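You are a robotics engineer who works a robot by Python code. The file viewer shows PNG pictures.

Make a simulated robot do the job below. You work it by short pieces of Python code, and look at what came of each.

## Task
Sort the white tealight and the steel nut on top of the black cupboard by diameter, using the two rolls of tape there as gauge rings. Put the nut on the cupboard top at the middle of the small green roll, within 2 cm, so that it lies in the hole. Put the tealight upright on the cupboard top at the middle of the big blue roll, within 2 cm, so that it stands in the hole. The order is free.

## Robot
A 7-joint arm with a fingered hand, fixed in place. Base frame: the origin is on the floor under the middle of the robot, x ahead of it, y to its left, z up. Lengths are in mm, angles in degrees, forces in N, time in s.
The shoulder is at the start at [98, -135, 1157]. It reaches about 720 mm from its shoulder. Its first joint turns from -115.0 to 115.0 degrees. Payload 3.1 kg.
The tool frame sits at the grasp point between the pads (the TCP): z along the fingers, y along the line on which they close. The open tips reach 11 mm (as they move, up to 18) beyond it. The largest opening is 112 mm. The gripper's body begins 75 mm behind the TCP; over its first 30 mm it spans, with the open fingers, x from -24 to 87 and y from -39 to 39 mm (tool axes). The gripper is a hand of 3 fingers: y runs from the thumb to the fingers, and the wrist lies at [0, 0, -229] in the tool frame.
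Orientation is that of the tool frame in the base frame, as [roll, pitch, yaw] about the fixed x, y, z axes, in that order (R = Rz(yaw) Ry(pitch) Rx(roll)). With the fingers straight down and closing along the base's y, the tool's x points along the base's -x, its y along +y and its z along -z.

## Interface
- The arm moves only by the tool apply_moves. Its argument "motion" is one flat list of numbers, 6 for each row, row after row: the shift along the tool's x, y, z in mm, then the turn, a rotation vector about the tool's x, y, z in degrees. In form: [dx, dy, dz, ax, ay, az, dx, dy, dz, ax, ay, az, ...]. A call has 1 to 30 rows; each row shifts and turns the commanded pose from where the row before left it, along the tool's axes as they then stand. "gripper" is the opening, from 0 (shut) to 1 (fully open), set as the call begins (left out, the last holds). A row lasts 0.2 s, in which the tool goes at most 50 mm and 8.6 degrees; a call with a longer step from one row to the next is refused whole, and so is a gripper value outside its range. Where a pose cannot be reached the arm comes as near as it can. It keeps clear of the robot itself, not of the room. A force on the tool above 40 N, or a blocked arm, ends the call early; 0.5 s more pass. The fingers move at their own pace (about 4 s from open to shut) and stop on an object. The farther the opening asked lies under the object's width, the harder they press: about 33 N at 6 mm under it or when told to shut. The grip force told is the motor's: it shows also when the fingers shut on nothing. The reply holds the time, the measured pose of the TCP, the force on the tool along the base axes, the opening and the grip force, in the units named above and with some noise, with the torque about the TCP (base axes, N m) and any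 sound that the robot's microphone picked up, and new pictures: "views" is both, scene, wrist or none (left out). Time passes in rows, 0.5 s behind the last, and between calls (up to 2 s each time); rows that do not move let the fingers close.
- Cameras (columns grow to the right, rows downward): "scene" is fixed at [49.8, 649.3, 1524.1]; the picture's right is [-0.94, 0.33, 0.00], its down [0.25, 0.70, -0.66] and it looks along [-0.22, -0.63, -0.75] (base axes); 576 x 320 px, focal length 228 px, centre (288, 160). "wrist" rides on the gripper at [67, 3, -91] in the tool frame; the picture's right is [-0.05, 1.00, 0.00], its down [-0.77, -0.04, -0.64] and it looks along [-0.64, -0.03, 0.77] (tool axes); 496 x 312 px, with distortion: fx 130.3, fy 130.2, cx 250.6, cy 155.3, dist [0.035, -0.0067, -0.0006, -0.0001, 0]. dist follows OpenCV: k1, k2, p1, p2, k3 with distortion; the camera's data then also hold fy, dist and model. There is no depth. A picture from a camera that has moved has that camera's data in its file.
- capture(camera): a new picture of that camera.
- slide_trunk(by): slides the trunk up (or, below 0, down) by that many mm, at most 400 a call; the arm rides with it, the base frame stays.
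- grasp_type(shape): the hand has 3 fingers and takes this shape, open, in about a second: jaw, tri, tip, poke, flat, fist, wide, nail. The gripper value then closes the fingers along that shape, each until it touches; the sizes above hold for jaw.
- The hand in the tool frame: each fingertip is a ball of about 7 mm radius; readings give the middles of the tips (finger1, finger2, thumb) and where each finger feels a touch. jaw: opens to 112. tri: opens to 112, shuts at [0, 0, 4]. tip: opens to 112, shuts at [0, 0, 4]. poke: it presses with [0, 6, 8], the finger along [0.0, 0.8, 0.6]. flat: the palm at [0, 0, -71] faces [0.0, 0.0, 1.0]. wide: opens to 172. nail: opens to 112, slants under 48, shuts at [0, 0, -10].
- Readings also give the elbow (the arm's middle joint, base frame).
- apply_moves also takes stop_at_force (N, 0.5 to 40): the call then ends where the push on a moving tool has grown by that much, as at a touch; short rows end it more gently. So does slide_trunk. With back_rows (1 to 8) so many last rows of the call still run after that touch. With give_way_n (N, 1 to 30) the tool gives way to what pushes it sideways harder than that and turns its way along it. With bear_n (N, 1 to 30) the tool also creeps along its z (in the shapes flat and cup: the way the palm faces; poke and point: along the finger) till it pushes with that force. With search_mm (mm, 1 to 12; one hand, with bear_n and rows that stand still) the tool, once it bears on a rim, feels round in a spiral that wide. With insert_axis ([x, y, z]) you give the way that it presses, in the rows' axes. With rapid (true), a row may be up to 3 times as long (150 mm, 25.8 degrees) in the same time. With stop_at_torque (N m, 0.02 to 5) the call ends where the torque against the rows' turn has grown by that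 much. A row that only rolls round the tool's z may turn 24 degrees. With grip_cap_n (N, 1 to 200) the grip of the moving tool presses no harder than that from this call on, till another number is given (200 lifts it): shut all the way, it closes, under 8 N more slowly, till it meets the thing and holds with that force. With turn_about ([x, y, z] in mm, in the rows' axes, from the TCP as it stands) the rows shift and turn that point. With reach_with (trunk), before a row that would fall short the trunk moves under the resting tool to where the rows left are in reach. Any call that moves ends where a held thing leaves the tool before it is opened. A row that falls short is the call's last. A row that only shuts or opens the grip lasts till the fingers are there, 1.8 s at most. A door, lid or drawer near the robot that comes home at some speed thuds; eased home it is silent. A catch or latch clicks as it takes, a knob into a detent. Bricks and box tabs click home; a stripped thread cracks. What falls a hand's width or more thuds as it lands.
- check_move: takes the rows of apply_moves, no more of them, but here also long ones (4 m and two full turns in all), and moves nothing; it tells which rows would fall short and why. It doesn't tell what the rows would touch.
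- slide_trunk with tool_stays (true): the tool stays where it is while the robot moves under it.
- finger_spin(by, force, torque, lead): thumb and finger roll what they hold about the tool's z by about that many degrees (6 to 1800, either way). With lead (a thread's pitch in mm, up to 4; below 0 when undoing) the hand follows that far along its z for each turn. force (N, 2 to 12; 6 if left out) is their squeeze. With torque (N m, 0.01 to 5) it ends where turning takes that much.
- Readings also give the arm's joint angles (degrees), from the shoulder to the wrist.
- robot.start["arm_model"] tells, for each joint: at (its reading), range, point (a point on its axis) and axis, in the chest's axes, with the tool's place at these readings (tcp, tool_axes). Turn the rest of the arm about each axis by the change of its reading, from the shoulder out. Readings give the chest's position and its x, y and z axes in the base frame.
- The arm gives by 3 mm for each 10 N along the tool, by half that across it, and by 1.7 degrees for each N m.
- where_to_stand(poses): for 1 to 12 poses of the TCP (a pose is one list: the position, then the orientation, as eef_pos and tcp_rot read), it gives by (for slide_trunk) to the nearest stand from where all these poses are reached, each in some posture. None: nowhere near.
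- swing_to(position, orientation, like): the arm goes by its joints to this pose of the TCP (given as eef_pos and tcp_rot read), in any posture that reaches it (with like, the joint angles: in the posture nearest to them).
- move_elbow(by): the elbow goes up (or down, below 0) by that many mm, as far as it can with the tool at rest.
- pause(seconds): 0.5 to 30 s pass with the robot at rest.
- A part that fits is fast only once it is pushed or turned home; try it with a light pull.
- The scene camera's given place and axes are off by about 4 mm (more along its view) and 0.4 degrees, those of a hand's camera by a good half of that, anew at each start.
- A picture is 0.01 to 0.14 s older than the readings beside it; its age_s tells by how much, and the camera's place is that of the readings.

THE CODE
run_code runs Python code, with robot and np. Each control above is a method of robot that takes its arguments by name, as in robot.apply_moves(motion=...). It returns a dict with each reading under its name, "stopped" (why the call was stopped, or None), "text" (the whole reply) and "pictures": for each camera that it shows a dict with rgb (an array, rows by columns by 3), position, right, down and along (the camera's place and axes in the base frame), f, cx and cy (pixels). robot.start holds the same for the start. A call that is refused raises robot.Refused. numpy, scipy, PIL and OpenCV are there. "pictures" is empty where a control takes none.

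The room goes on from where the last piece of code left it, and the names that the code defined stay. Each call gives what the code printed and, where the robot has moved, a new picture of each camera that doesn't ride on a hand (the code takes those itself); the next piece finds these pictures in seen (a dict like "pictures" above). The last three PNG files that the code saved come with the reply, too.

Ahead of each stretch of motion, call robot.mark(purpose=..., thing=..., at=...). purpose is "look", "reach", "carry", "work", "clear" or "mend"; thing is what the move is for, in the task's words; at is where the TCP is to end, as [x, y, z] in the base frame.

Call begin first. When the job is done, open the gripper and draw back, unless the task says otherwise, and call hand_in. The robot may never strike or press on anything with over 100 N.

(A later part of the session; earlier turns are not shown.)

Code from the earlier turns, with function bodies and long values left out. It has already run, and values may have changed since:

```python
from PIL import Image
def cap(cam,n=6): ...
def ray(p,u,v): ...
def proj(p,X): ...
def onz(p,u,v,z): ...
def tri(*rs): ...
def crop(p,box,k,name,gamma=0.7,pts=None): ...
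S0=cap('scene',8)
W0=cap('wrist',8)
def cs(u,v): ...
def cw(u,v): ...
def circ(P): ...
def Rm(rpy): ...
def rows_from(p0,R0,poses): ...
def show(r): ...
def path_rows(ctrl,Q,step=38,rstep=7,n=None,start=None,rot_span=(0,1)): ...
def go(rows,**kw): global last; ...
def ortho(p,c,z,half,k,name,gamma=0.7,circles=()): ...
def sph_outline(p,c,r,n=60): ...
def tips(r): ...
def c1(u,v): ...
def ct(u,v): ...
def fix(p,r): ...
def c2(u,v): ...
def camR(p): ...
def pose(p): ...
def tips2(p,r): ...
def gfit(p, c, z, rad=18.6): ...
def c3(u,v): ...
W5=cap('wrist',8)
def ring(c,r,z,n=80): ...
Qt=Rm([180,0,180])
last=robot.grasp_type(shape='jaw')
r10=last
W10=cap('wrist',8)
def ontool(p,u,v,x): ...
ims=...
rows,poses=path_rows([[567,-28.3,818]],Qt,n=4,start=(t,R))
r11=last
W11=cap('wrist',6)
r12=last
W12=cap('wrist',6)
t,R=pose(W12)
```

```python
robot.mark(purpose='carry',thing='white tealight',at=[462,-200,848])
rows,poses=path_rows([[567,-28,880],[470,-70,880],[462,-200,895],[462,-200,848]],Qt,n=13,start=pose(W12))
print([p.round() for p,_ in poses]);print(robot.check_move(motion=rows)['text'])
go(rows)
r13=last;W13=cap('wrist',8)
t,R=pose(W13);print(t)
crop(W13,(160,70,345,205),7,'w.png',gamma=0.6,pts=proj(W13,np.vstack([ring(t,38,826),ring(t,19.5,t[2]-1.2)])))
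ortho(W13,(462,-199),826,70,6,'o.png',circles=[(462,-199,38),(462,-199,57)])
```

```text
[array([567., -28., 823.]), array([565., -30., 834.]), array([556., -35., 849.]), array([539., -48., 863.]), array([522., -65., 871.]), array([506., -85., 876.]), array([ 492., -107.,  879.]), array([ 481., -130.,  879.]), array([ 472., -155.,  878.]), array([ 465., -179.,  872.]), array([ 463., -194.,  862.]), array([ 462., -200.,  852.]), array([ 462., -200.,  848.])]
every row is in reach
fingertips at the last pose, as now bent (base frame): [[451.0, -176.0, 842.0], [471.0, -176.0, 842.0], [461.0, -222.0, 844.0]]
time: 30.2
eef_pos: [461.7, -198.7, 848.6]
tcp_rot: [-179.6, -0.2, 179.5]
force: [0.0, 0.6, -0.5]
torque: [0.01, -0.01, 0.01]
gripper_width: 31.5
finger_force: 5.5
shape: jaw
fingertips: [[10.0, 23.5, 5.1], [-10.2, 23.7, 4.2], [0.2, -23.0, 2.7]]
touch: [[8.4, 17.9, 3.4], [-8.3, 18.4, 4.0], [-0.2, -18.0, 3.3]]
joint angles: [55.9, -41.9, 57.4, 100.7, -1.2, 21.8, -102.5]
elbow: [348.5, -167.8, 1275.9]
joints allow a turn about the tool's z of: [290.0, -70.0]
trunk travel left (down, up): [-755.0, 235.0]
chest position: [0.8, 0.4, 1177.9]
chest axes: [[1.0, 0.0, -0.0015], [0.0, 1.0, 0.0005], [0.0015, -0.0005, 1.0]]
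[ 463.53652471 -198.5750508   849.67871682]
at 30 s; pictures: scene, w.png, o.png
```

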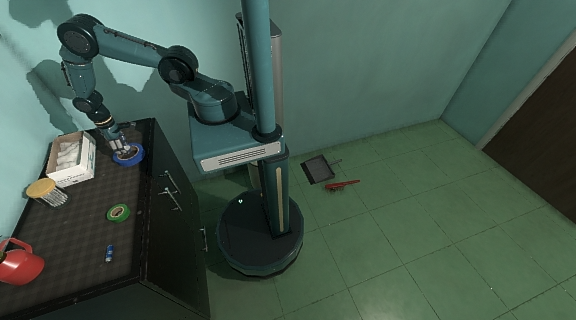

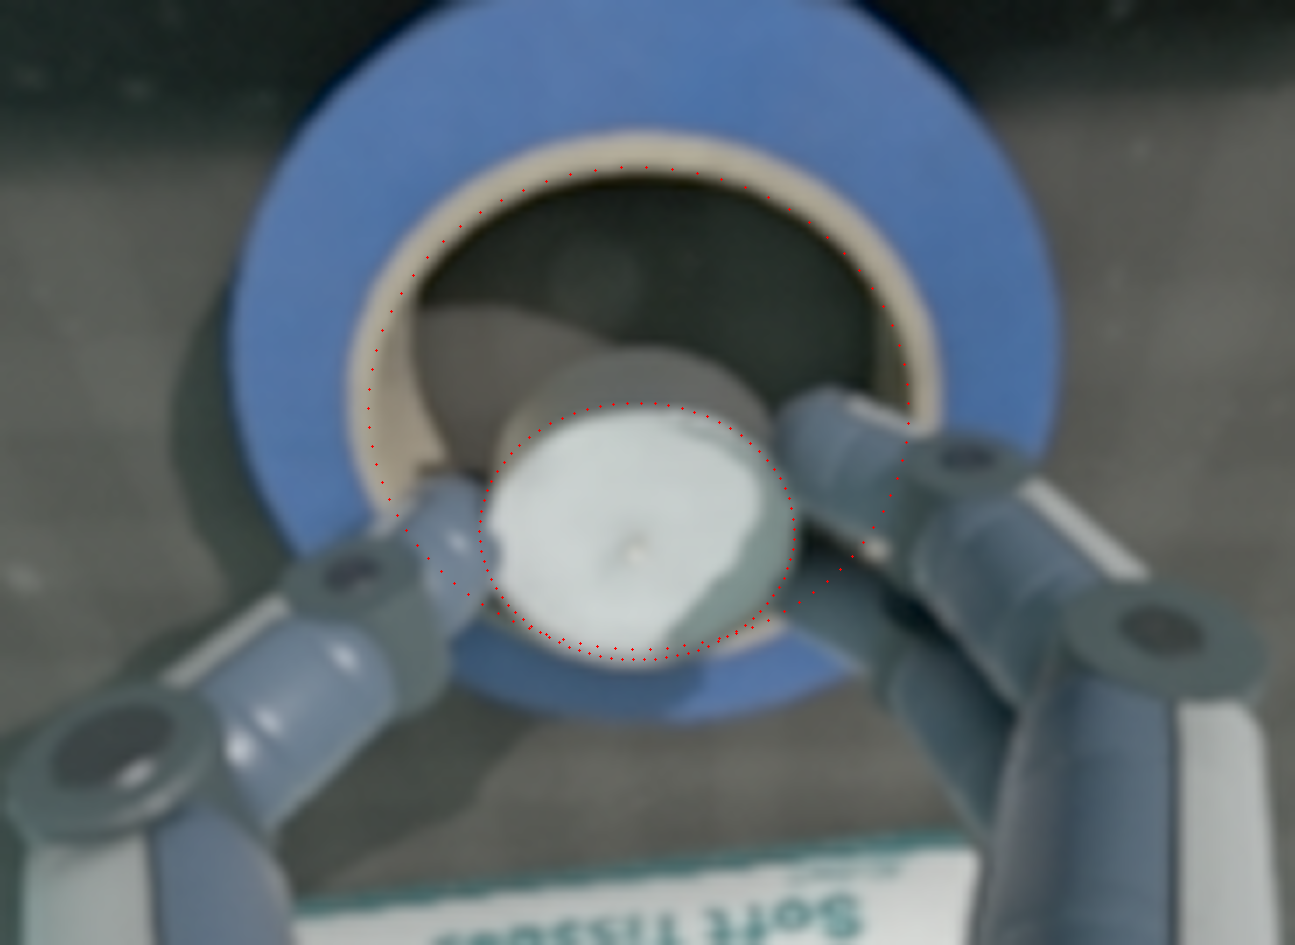

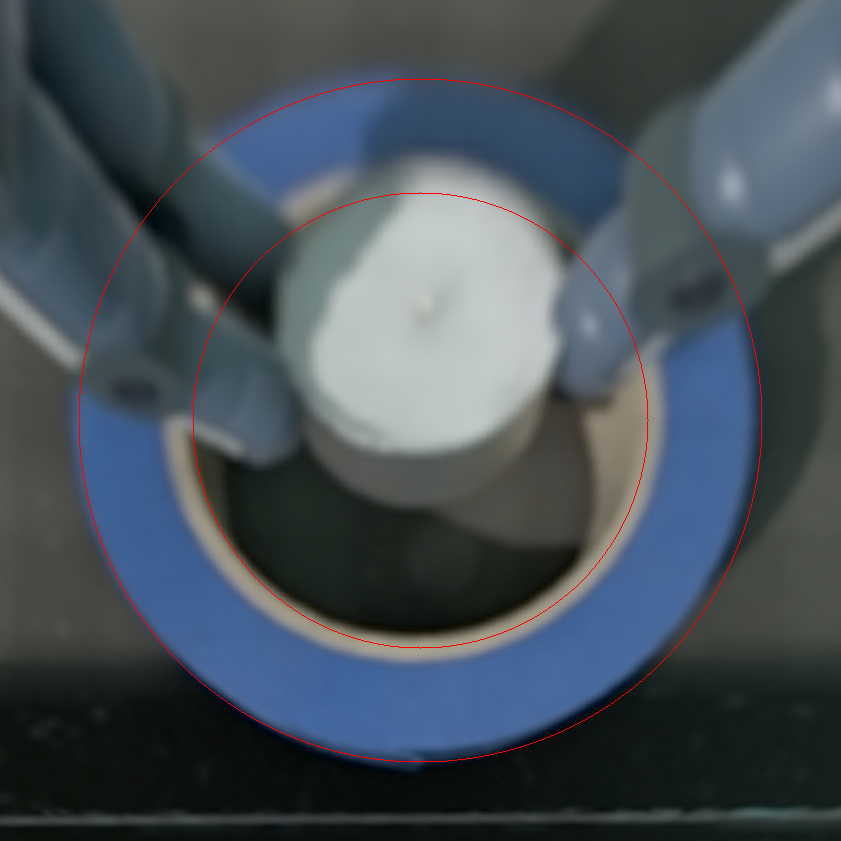

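```python
robot.mark(purpose='carry',thing='white tealight',at=[463.5,-198.8,818])
rows=[]
for d in [5,5,5,5,4,3,2,1.3,1]: rows+=[0,0,d,0,0,0]
go(rows,stop_at_force=2.5)
r14=last;W14=cap('wrist',8)
t,R=pose(W14);print(t)
crop(W14,(160,85,345,220),7,'w.png',gamma=0.6,pts=proj(W14,np.vstack([ring(t,37.3,826),ring(t,19.5,817)])))
```

```text
time: 32.1
eef_pos: [460.3, -197.5, 822.1]
tcp_rot: [-179.6, -0.2, 179.5]
force: [-0.6, 0.8, 0.1]
torque: [-0.01, 0.01, -0.01]
gripper_width: 31.2
finger_force: 5.8
shape: jaw
fingertips: [[10.0, 23.5, 5.1], [-10.2, 23.7, 4.2], [0.2, -23.0, 2.7]]
touch: [[7.8, 17.9, 4.2], [-7.6, 17.6, 4.1], [1.0, -18.2, 2.9]]
joint angles: [55.2, -41.0, 62.7, 98.3, -1.3, 19.0, -102.6]
elbow: [359.8, -172.1, 1255.2]
joints allow a turn about the tool's z of: [290.0, -70.0]
trunk travel left (down, up): [-755.0, 235.0]
chest position: [0.8, 0.4, 1177.9]
chest axes: [[1.0, 0.0, -0.0014], [0.0, 1.0, 0.0005], [0.0014, -0.0005, 1.0]]
stopped in row 7: the force on the tool changed by as much as was asked; the commanded pose now lies on the row's line, as far along as the tool got
[ 461.1182827  -198.12397733  823.66295911]
at 32 s; pictures: scene, w.png
```

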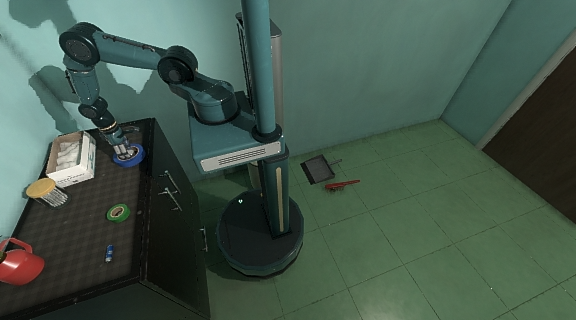

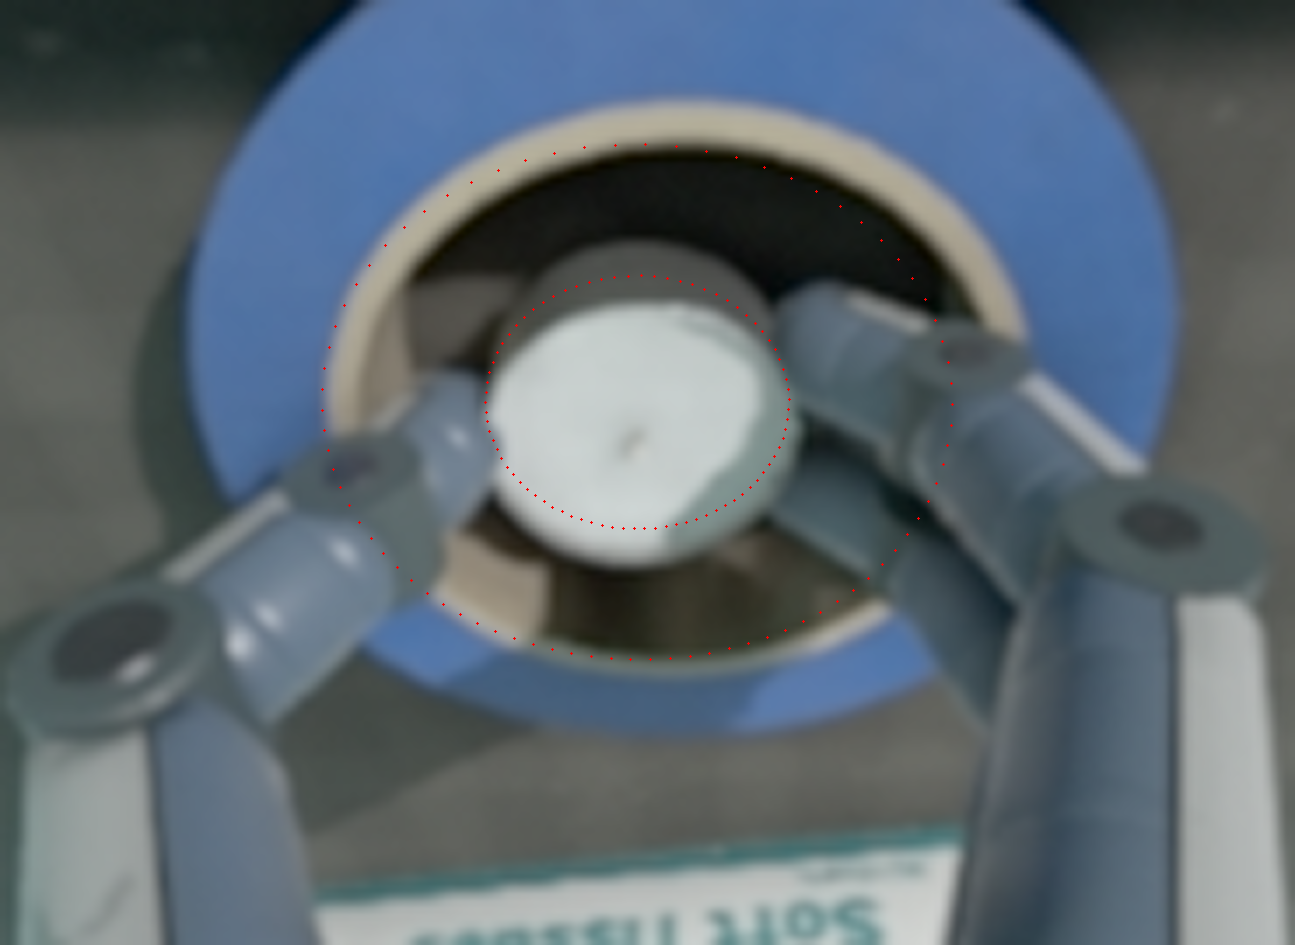

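```python
def c4(u,v):return (160+(u+.5)/7-.5,85+(v+.5)/7-.5)
for x in (7,8.5,10):
    print(x,ontool(W14,*c4(963,352),10+x),ontool(W14,*c4(350,467),x),ontool(W14,*c4(1160,522),11+x),ontool(W14,*c4(112,642),1+x))
for x in (0,4,7):print('nail side',ontool(W14,*c4(850,298),10+x),ontool(W14,*c4(920,328),10+x),ontool(W14,*c4(410,400),x),ontool(W14,*c4(375,430),x))
t,R=pose(W14)
for z in (824,826,828,830):
    a=circ([onz(W14,*c4(*q),z) for q in [(330,400),(375,260),(480,150),(680,100),(880,150),(985,255),(1025,325),(850,630),(680,680),(480,630)]])
    b=circ([onz(W14,*c4(*q),z) for q in [(187,320),(230,140),(360,5),(1010,5),(1130,140),(1178,320),(1150,450),(850,705),(680,742),(450,700),(235,490)]])
    c=circ([onz(W13,160+(q[0]+.5)/7-.5,70+(q[1]+.5)/7-.5,z) for q in [(345,400),(400,245),(520,155),(650,128),(800,165),(900,265),(943,400),(370,510)]])
    print(z,a[:2],b[:2],'before',c[:2])
S14=cap('scene',8)
ims=[ortho(p,(462,-199),826,80,4,None,circles=[(465,-203,40),(465,-203,57)]) for p in (S0,S14)]
Image.fromarray(np.hstack(ims)).save('o.png')
crop(S14,(95,125,155,175),16,'s.png')
ortho(W14,t[:2],826,70,6,'o2.png',circles=[(t[0],t[1],37.3),(t[0],t[1],57)])
```

```text
7 [17.  34.4 -9.1] [  7.  -31.2 -11.4] [ 18.   41.6 -37.1] [  8.  -45.5 -36.9]
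8.5 [ 18.5  33.4 -11.5] [  8.5 -30.3 -13.4] [ 19.5  40.4 -38.8] [  9.5 -44.3 -38.3]
10 [ 20.   32.5 -14. ] [ 10.  -29.4 -15.4] [ 21.   39.3 -40.4] [ 11.  -43.  -39.7]
nail side [10.  28.2 16.9] [10.  35.2  8.4] [  0.  -30.6  12.4] [  0.  -33.8   5.6]
nail side [14.  26.5  9.3] [14.  32.9  1.4] [  4.  -28.6   6.2] [  4.  -31.6  -0.2]
nail side [17.  25.1  3.6] [17.  31.3 -3.8] [  7.  -27.    1.6] [  7.  -29.9  -4.5]
824 (array([ 462.9, -193.5]), np.float64(84.1)) (array([ 463. , -193.5]), np.float64(115.6)) before (array([ 464.8, -198. ]), np.float64(85.4))
826 (array([ 461.4, -193.5]), np.float64(82.2)) (array([ 461.5, -193.5]), np.float64(113.0)) before (array([ 463.7, -197.9]), np.float64(83.9))
828 (array([ 459.9, -193.5]), np.float64(80.4)) (array([ 460. , -193.5]), np.float64(110.5)) before (array([ 462.5, -197.8]), np.float64(82.5))
830 (array([ 458.4, -193.6]), np.float64(78.5)) (array([ 458.5, -193.6]), np.float64(107.9)) before (array([ 461.3, -197.8]), np.float64(81.0))
at 32 s; pictures: o.png, s.png, o2.png
```

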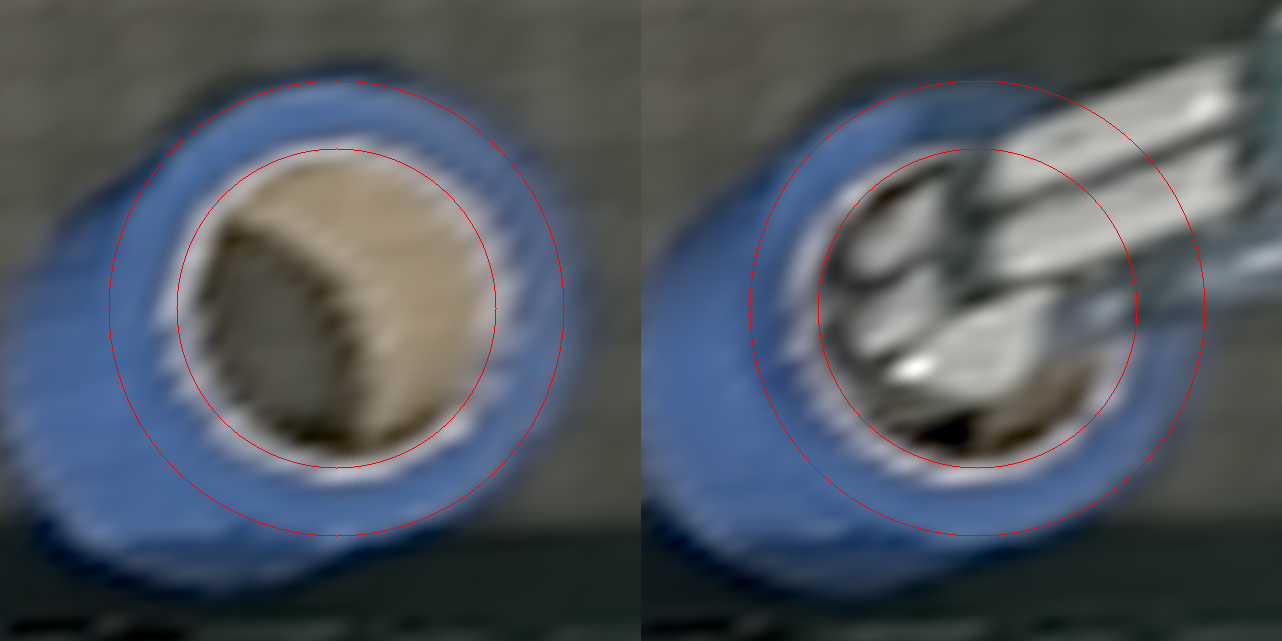

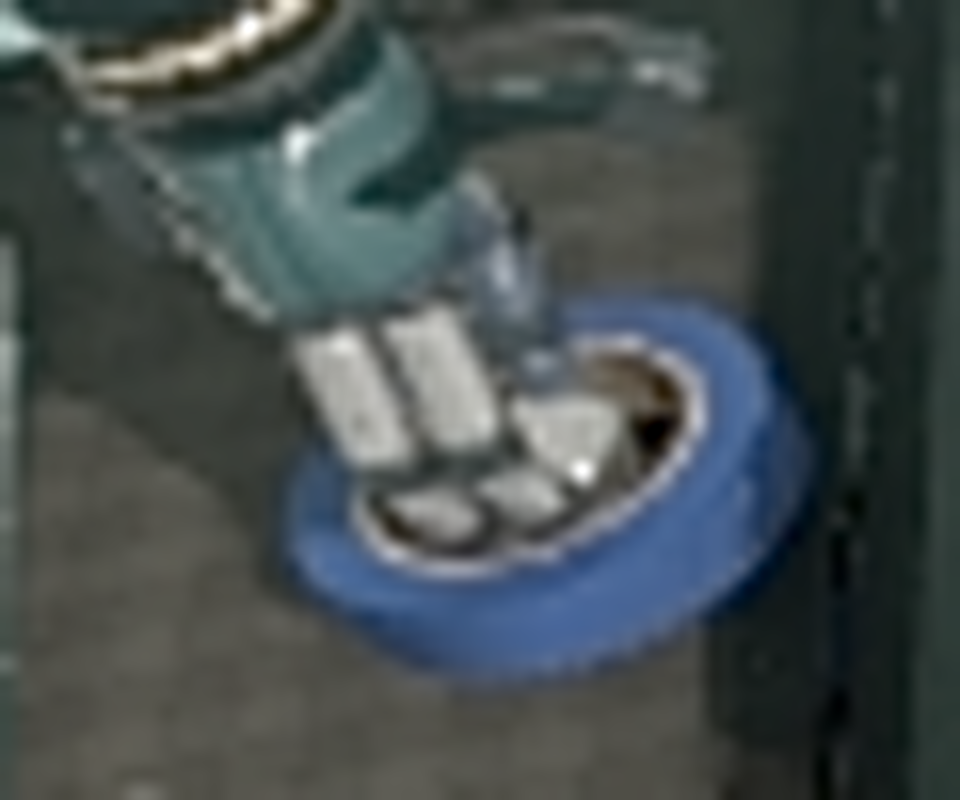

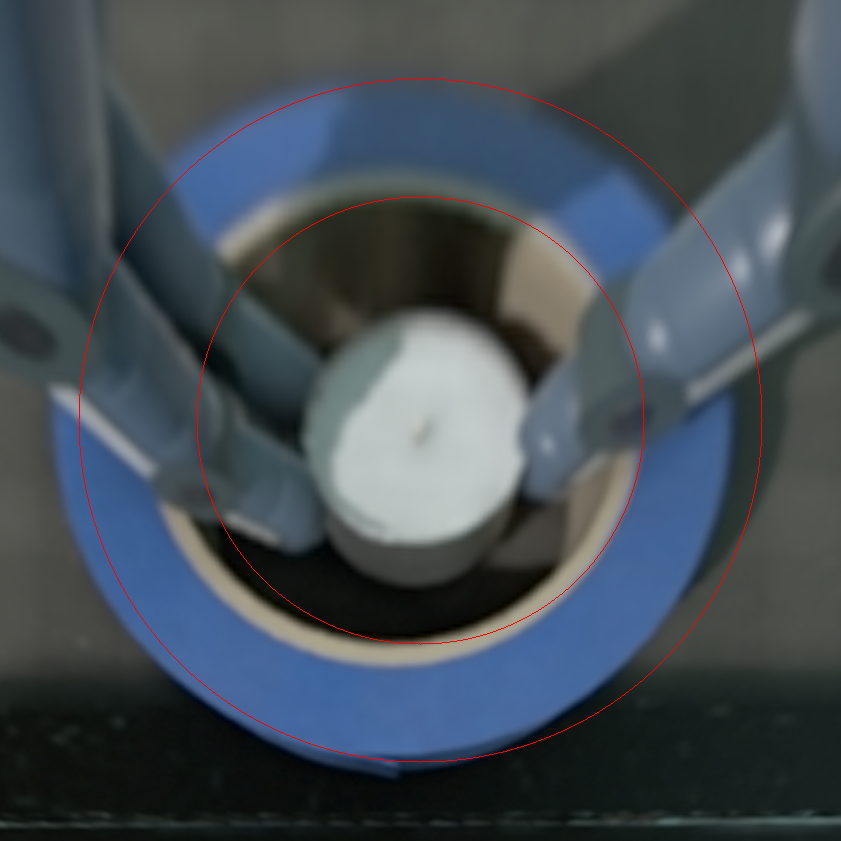

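```python
robot.mark(purpose='clear',thing='white tealight',at=[461,-197,827.5])
go([0,1,-3.5,0,0,0]+[0]*6,gripper=39.5/112)
r15=last;W15=cap('wrist',8)
t,R=pose(W15);print(t)
crop(W15,(160,85,345,220),7,'w.png',gamma=0.6,pts=proj(W15,np.vstack([ring((461.4,-193.5),41.1,826),ring((462,-197.5),19.5,817)])))
```

```text
time: 32.9
eef_pos: [462.7, -197.3, 827.7]
tcp_rot: [-179.6, -0.2, 179.5]
force: [0.0, 0.8, 0.1]
torque: [0.01, -0.06, 0.0]
gripper_width: 36.9
finger_force: 0.1
shape: jaw
fingertips: [[9.3, 26.6, 5.5], [-10.2, 25.8, 4.9], [0.3, -26.3, 3.5]]
joint angles: [55.1, -41.1, 61.9, 98.6, -1.3, 19.5, -102.4]
elbow: [357.0, -169.5, 1258.4]
joints allow a turn about the tool's z of: [290.0, -70.0]
trunk travel left (down, up): [-755.0, 235.0]
chest position: [0.8, 0.5, 1177.9]
chest axes: [[1.0, 0.0, -0.0014], [0.0, 1.0, 0.0005], [0.0014, -0.0005, 1.0]]
[ 463.29606411 -197.93428957  828.61100569]
at 33 s; pictures: scene, w.png
```

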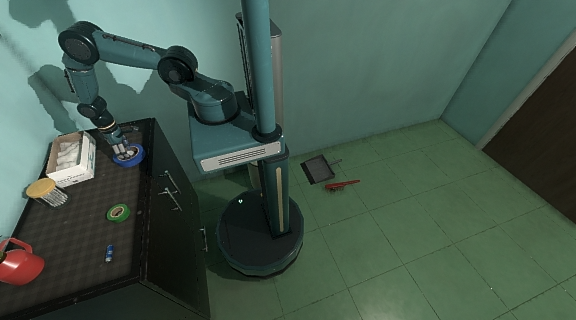

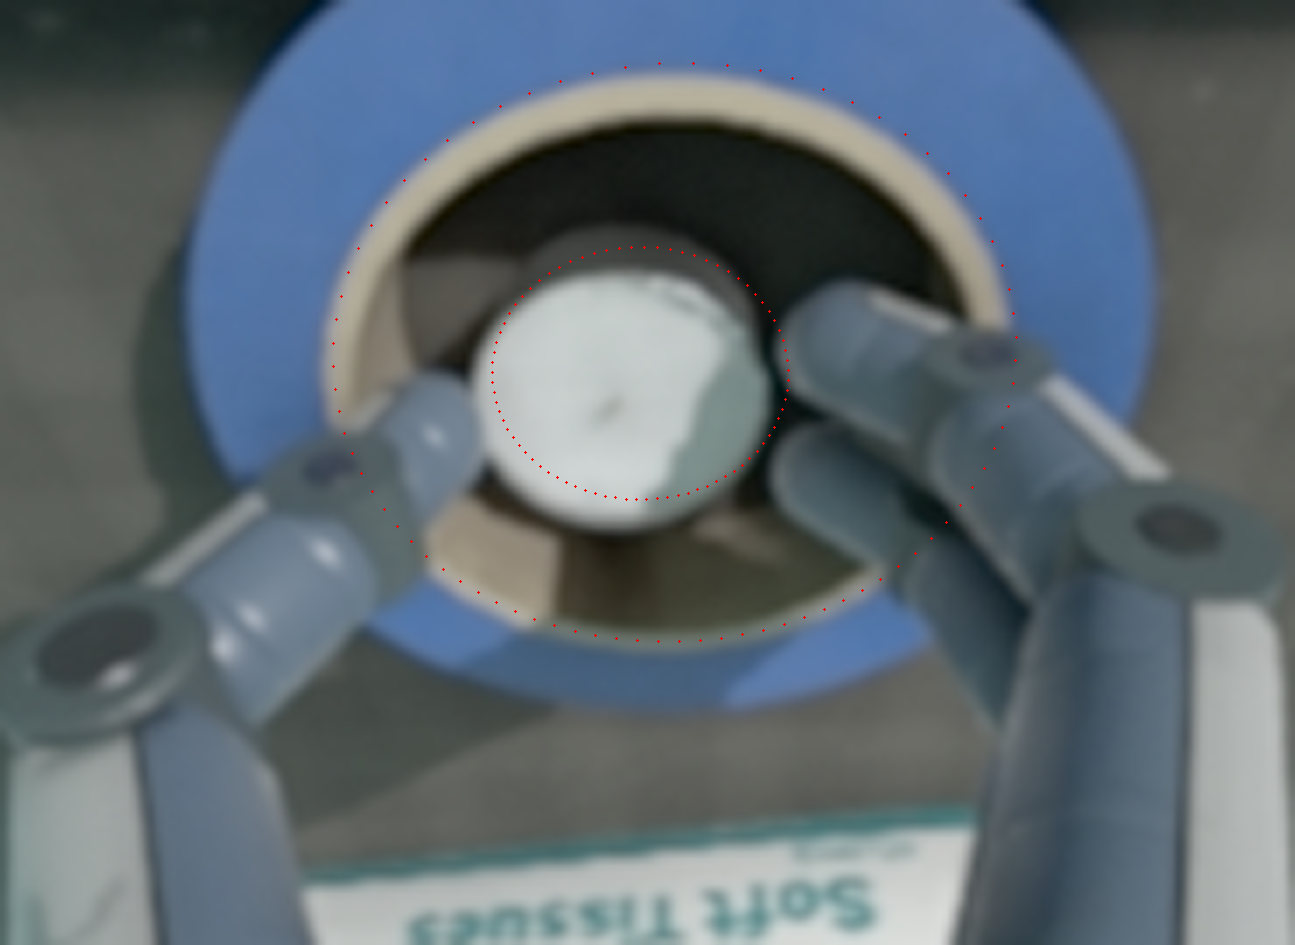

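```python
robot.mark(purpose='clear',thing='white tealight',at=[463,-198,990])
rows=[]
for d in [5,10,15]: rows+=[0,0,-d,0,0,0]
last=robot.apply_moves(motion=rows)
rows=[]
for d in [15,20,20,20,18,15,11,7,4,2]: rows+=[0,0,-d,0,0,0]
go(rows,gripper=1)
r16=last;W16=cap('wrist',8);S16=cap('scene',8)
crop(W16,(0,0,496,312),3,'w.png')
crop(S16,(0,110,170,310),6,'s.png')
a=ortho(W16,(462,-194),826,70,4,None,circles=[(462,-194,41.5),(462,-194,57)])
b=ortho(W16,(462,-194),817,70,4,None,circles=[(462,-194,19.5)])
c=ortho(W16,(471.8,89.5),819.6,35,8,None,circles=[(471.8,89.5,21.2)])
Image.fromarray(np.hstack([a,b,c])).save('o.png')
```

```text
time: 36.3
eef_pos: [463.1, -199.3, 989.3]
tcp_rot: [-179.6, -0.2, 179.5]
force: [-0.9, 0.5, -0.7]
torque: [0.01, 0.01, 0.0]
gripper_width: 111.7
finger_force: 0.0
shape: jaw
fingertips: [[10.4, 62.6, 4.8], [-10.1, 61.3, 4.7], [0.2, -63.9, 2.8]]
joint angles: [55.2, -41.1, 31.5, 105.3, -0.6, 43.0, -103.2]
elbow: [288.9, -152.5, 1360.2]
joints allow a turn about the tool's z of: [290.0, -70.0]
trunk travel left (down, up): [-755.0, 235.0]
chest position: [0.5, 0.5, 1177.9]
chest axes: [[1.0, 0.0, -0.0012], [0.0, 1.0, 0.0004], [0.0012, -0.0004, 1.0]]
at 36 s; pictures: scene, w.png, s.png, o.png
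```

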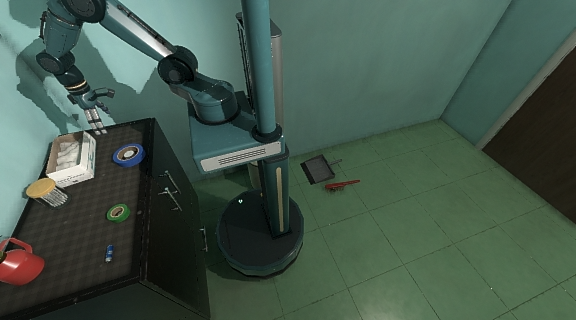

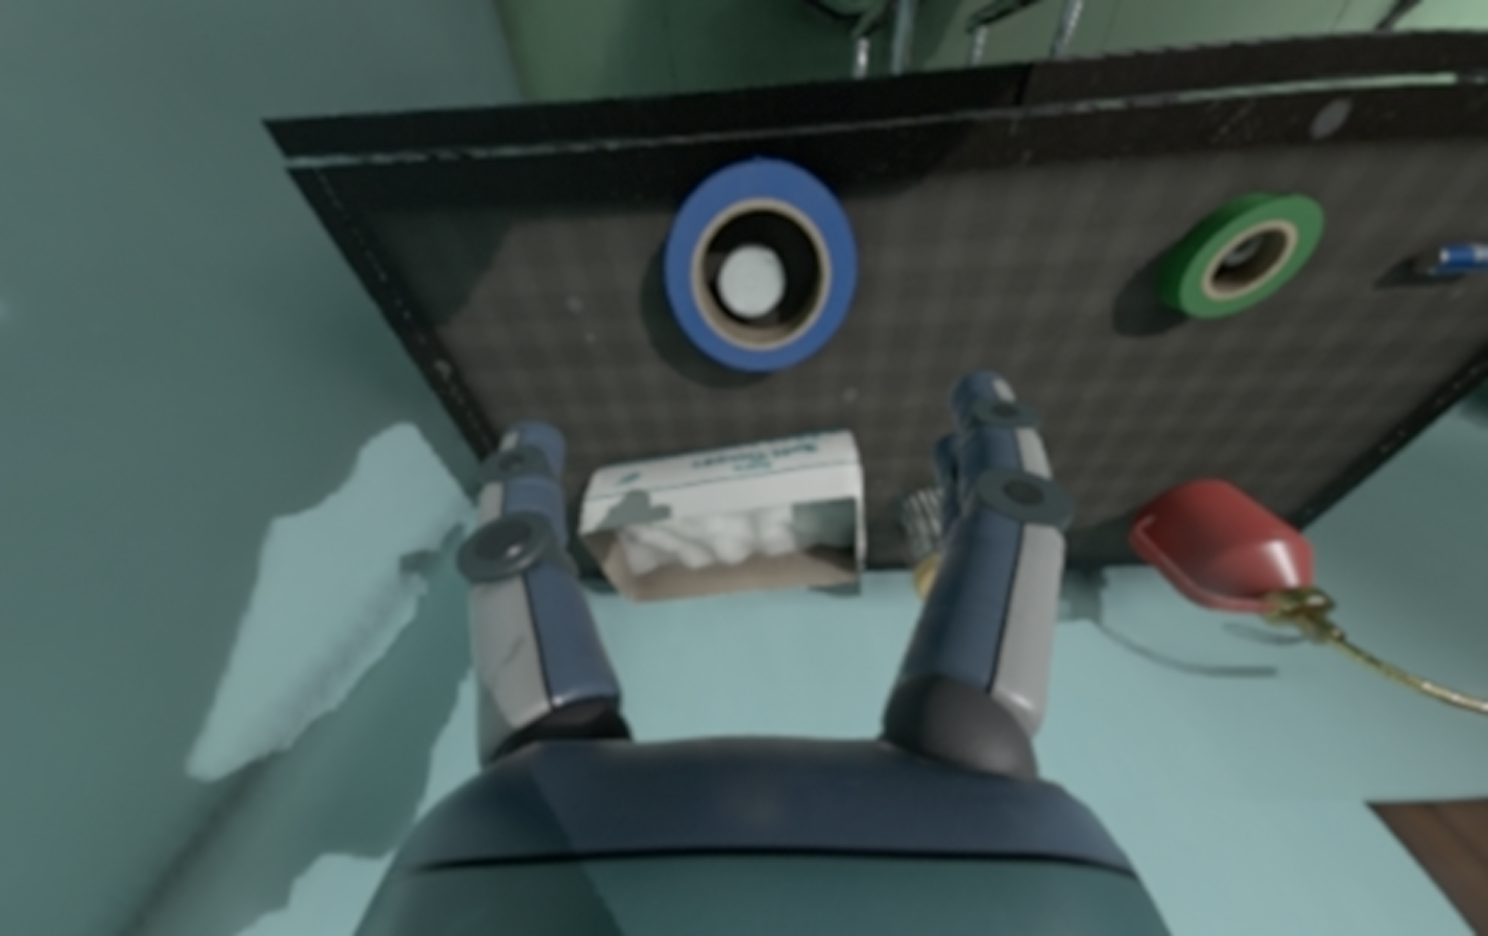

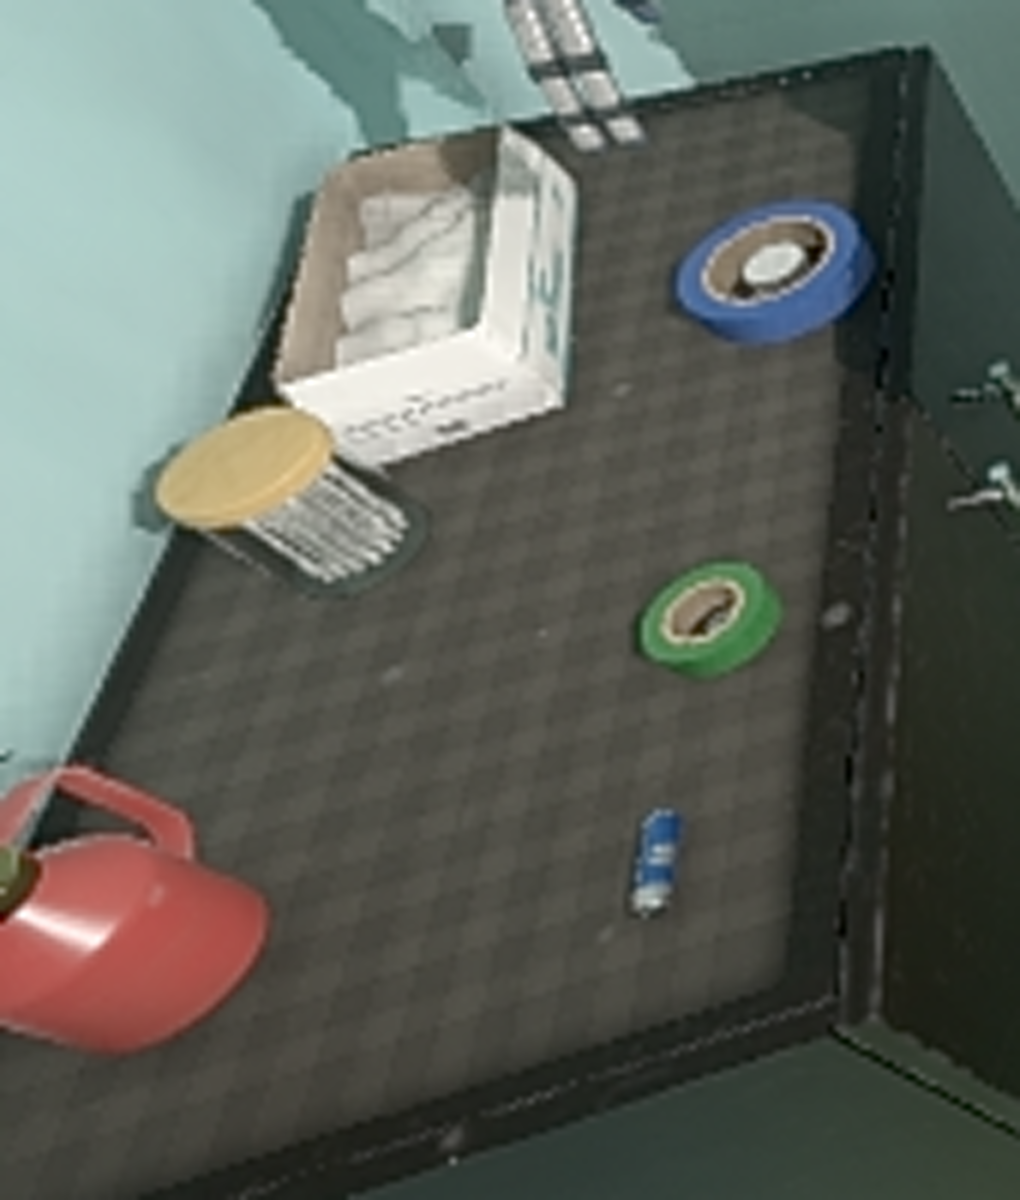

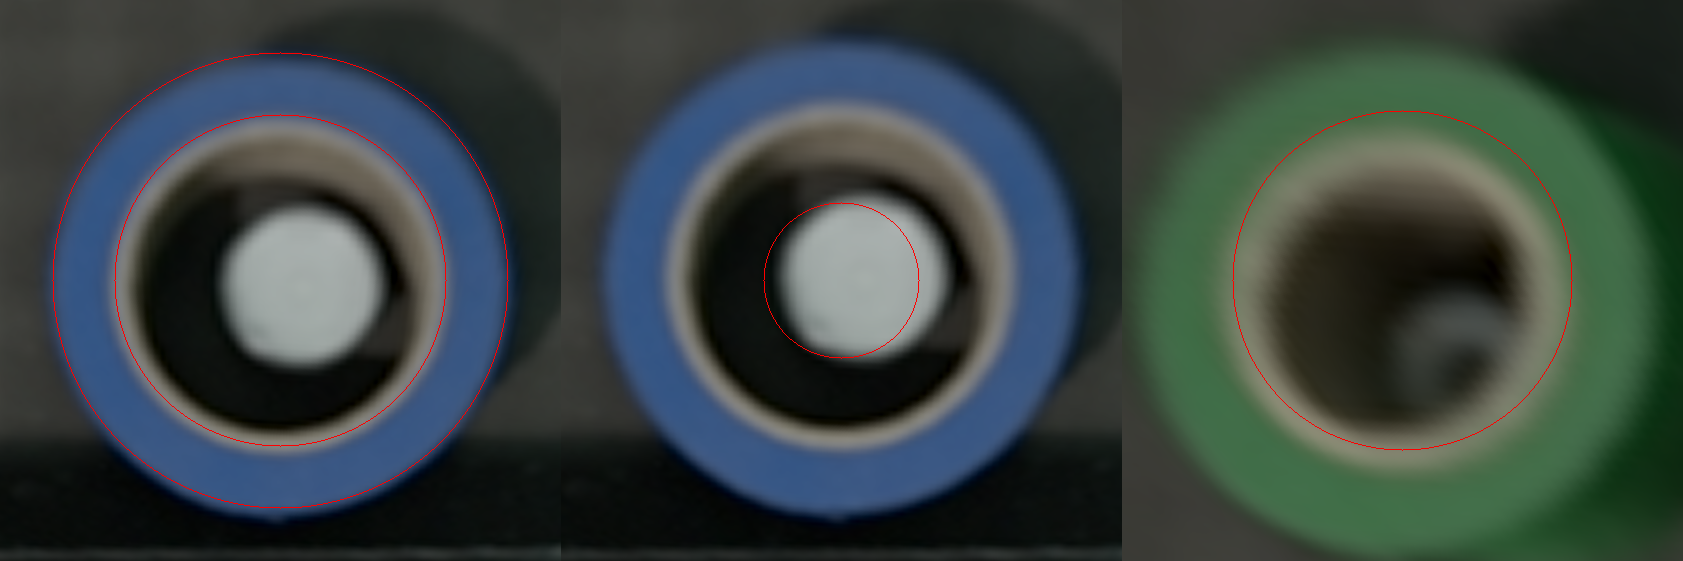

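Request:
hand_in()

```text
Handed in.
```

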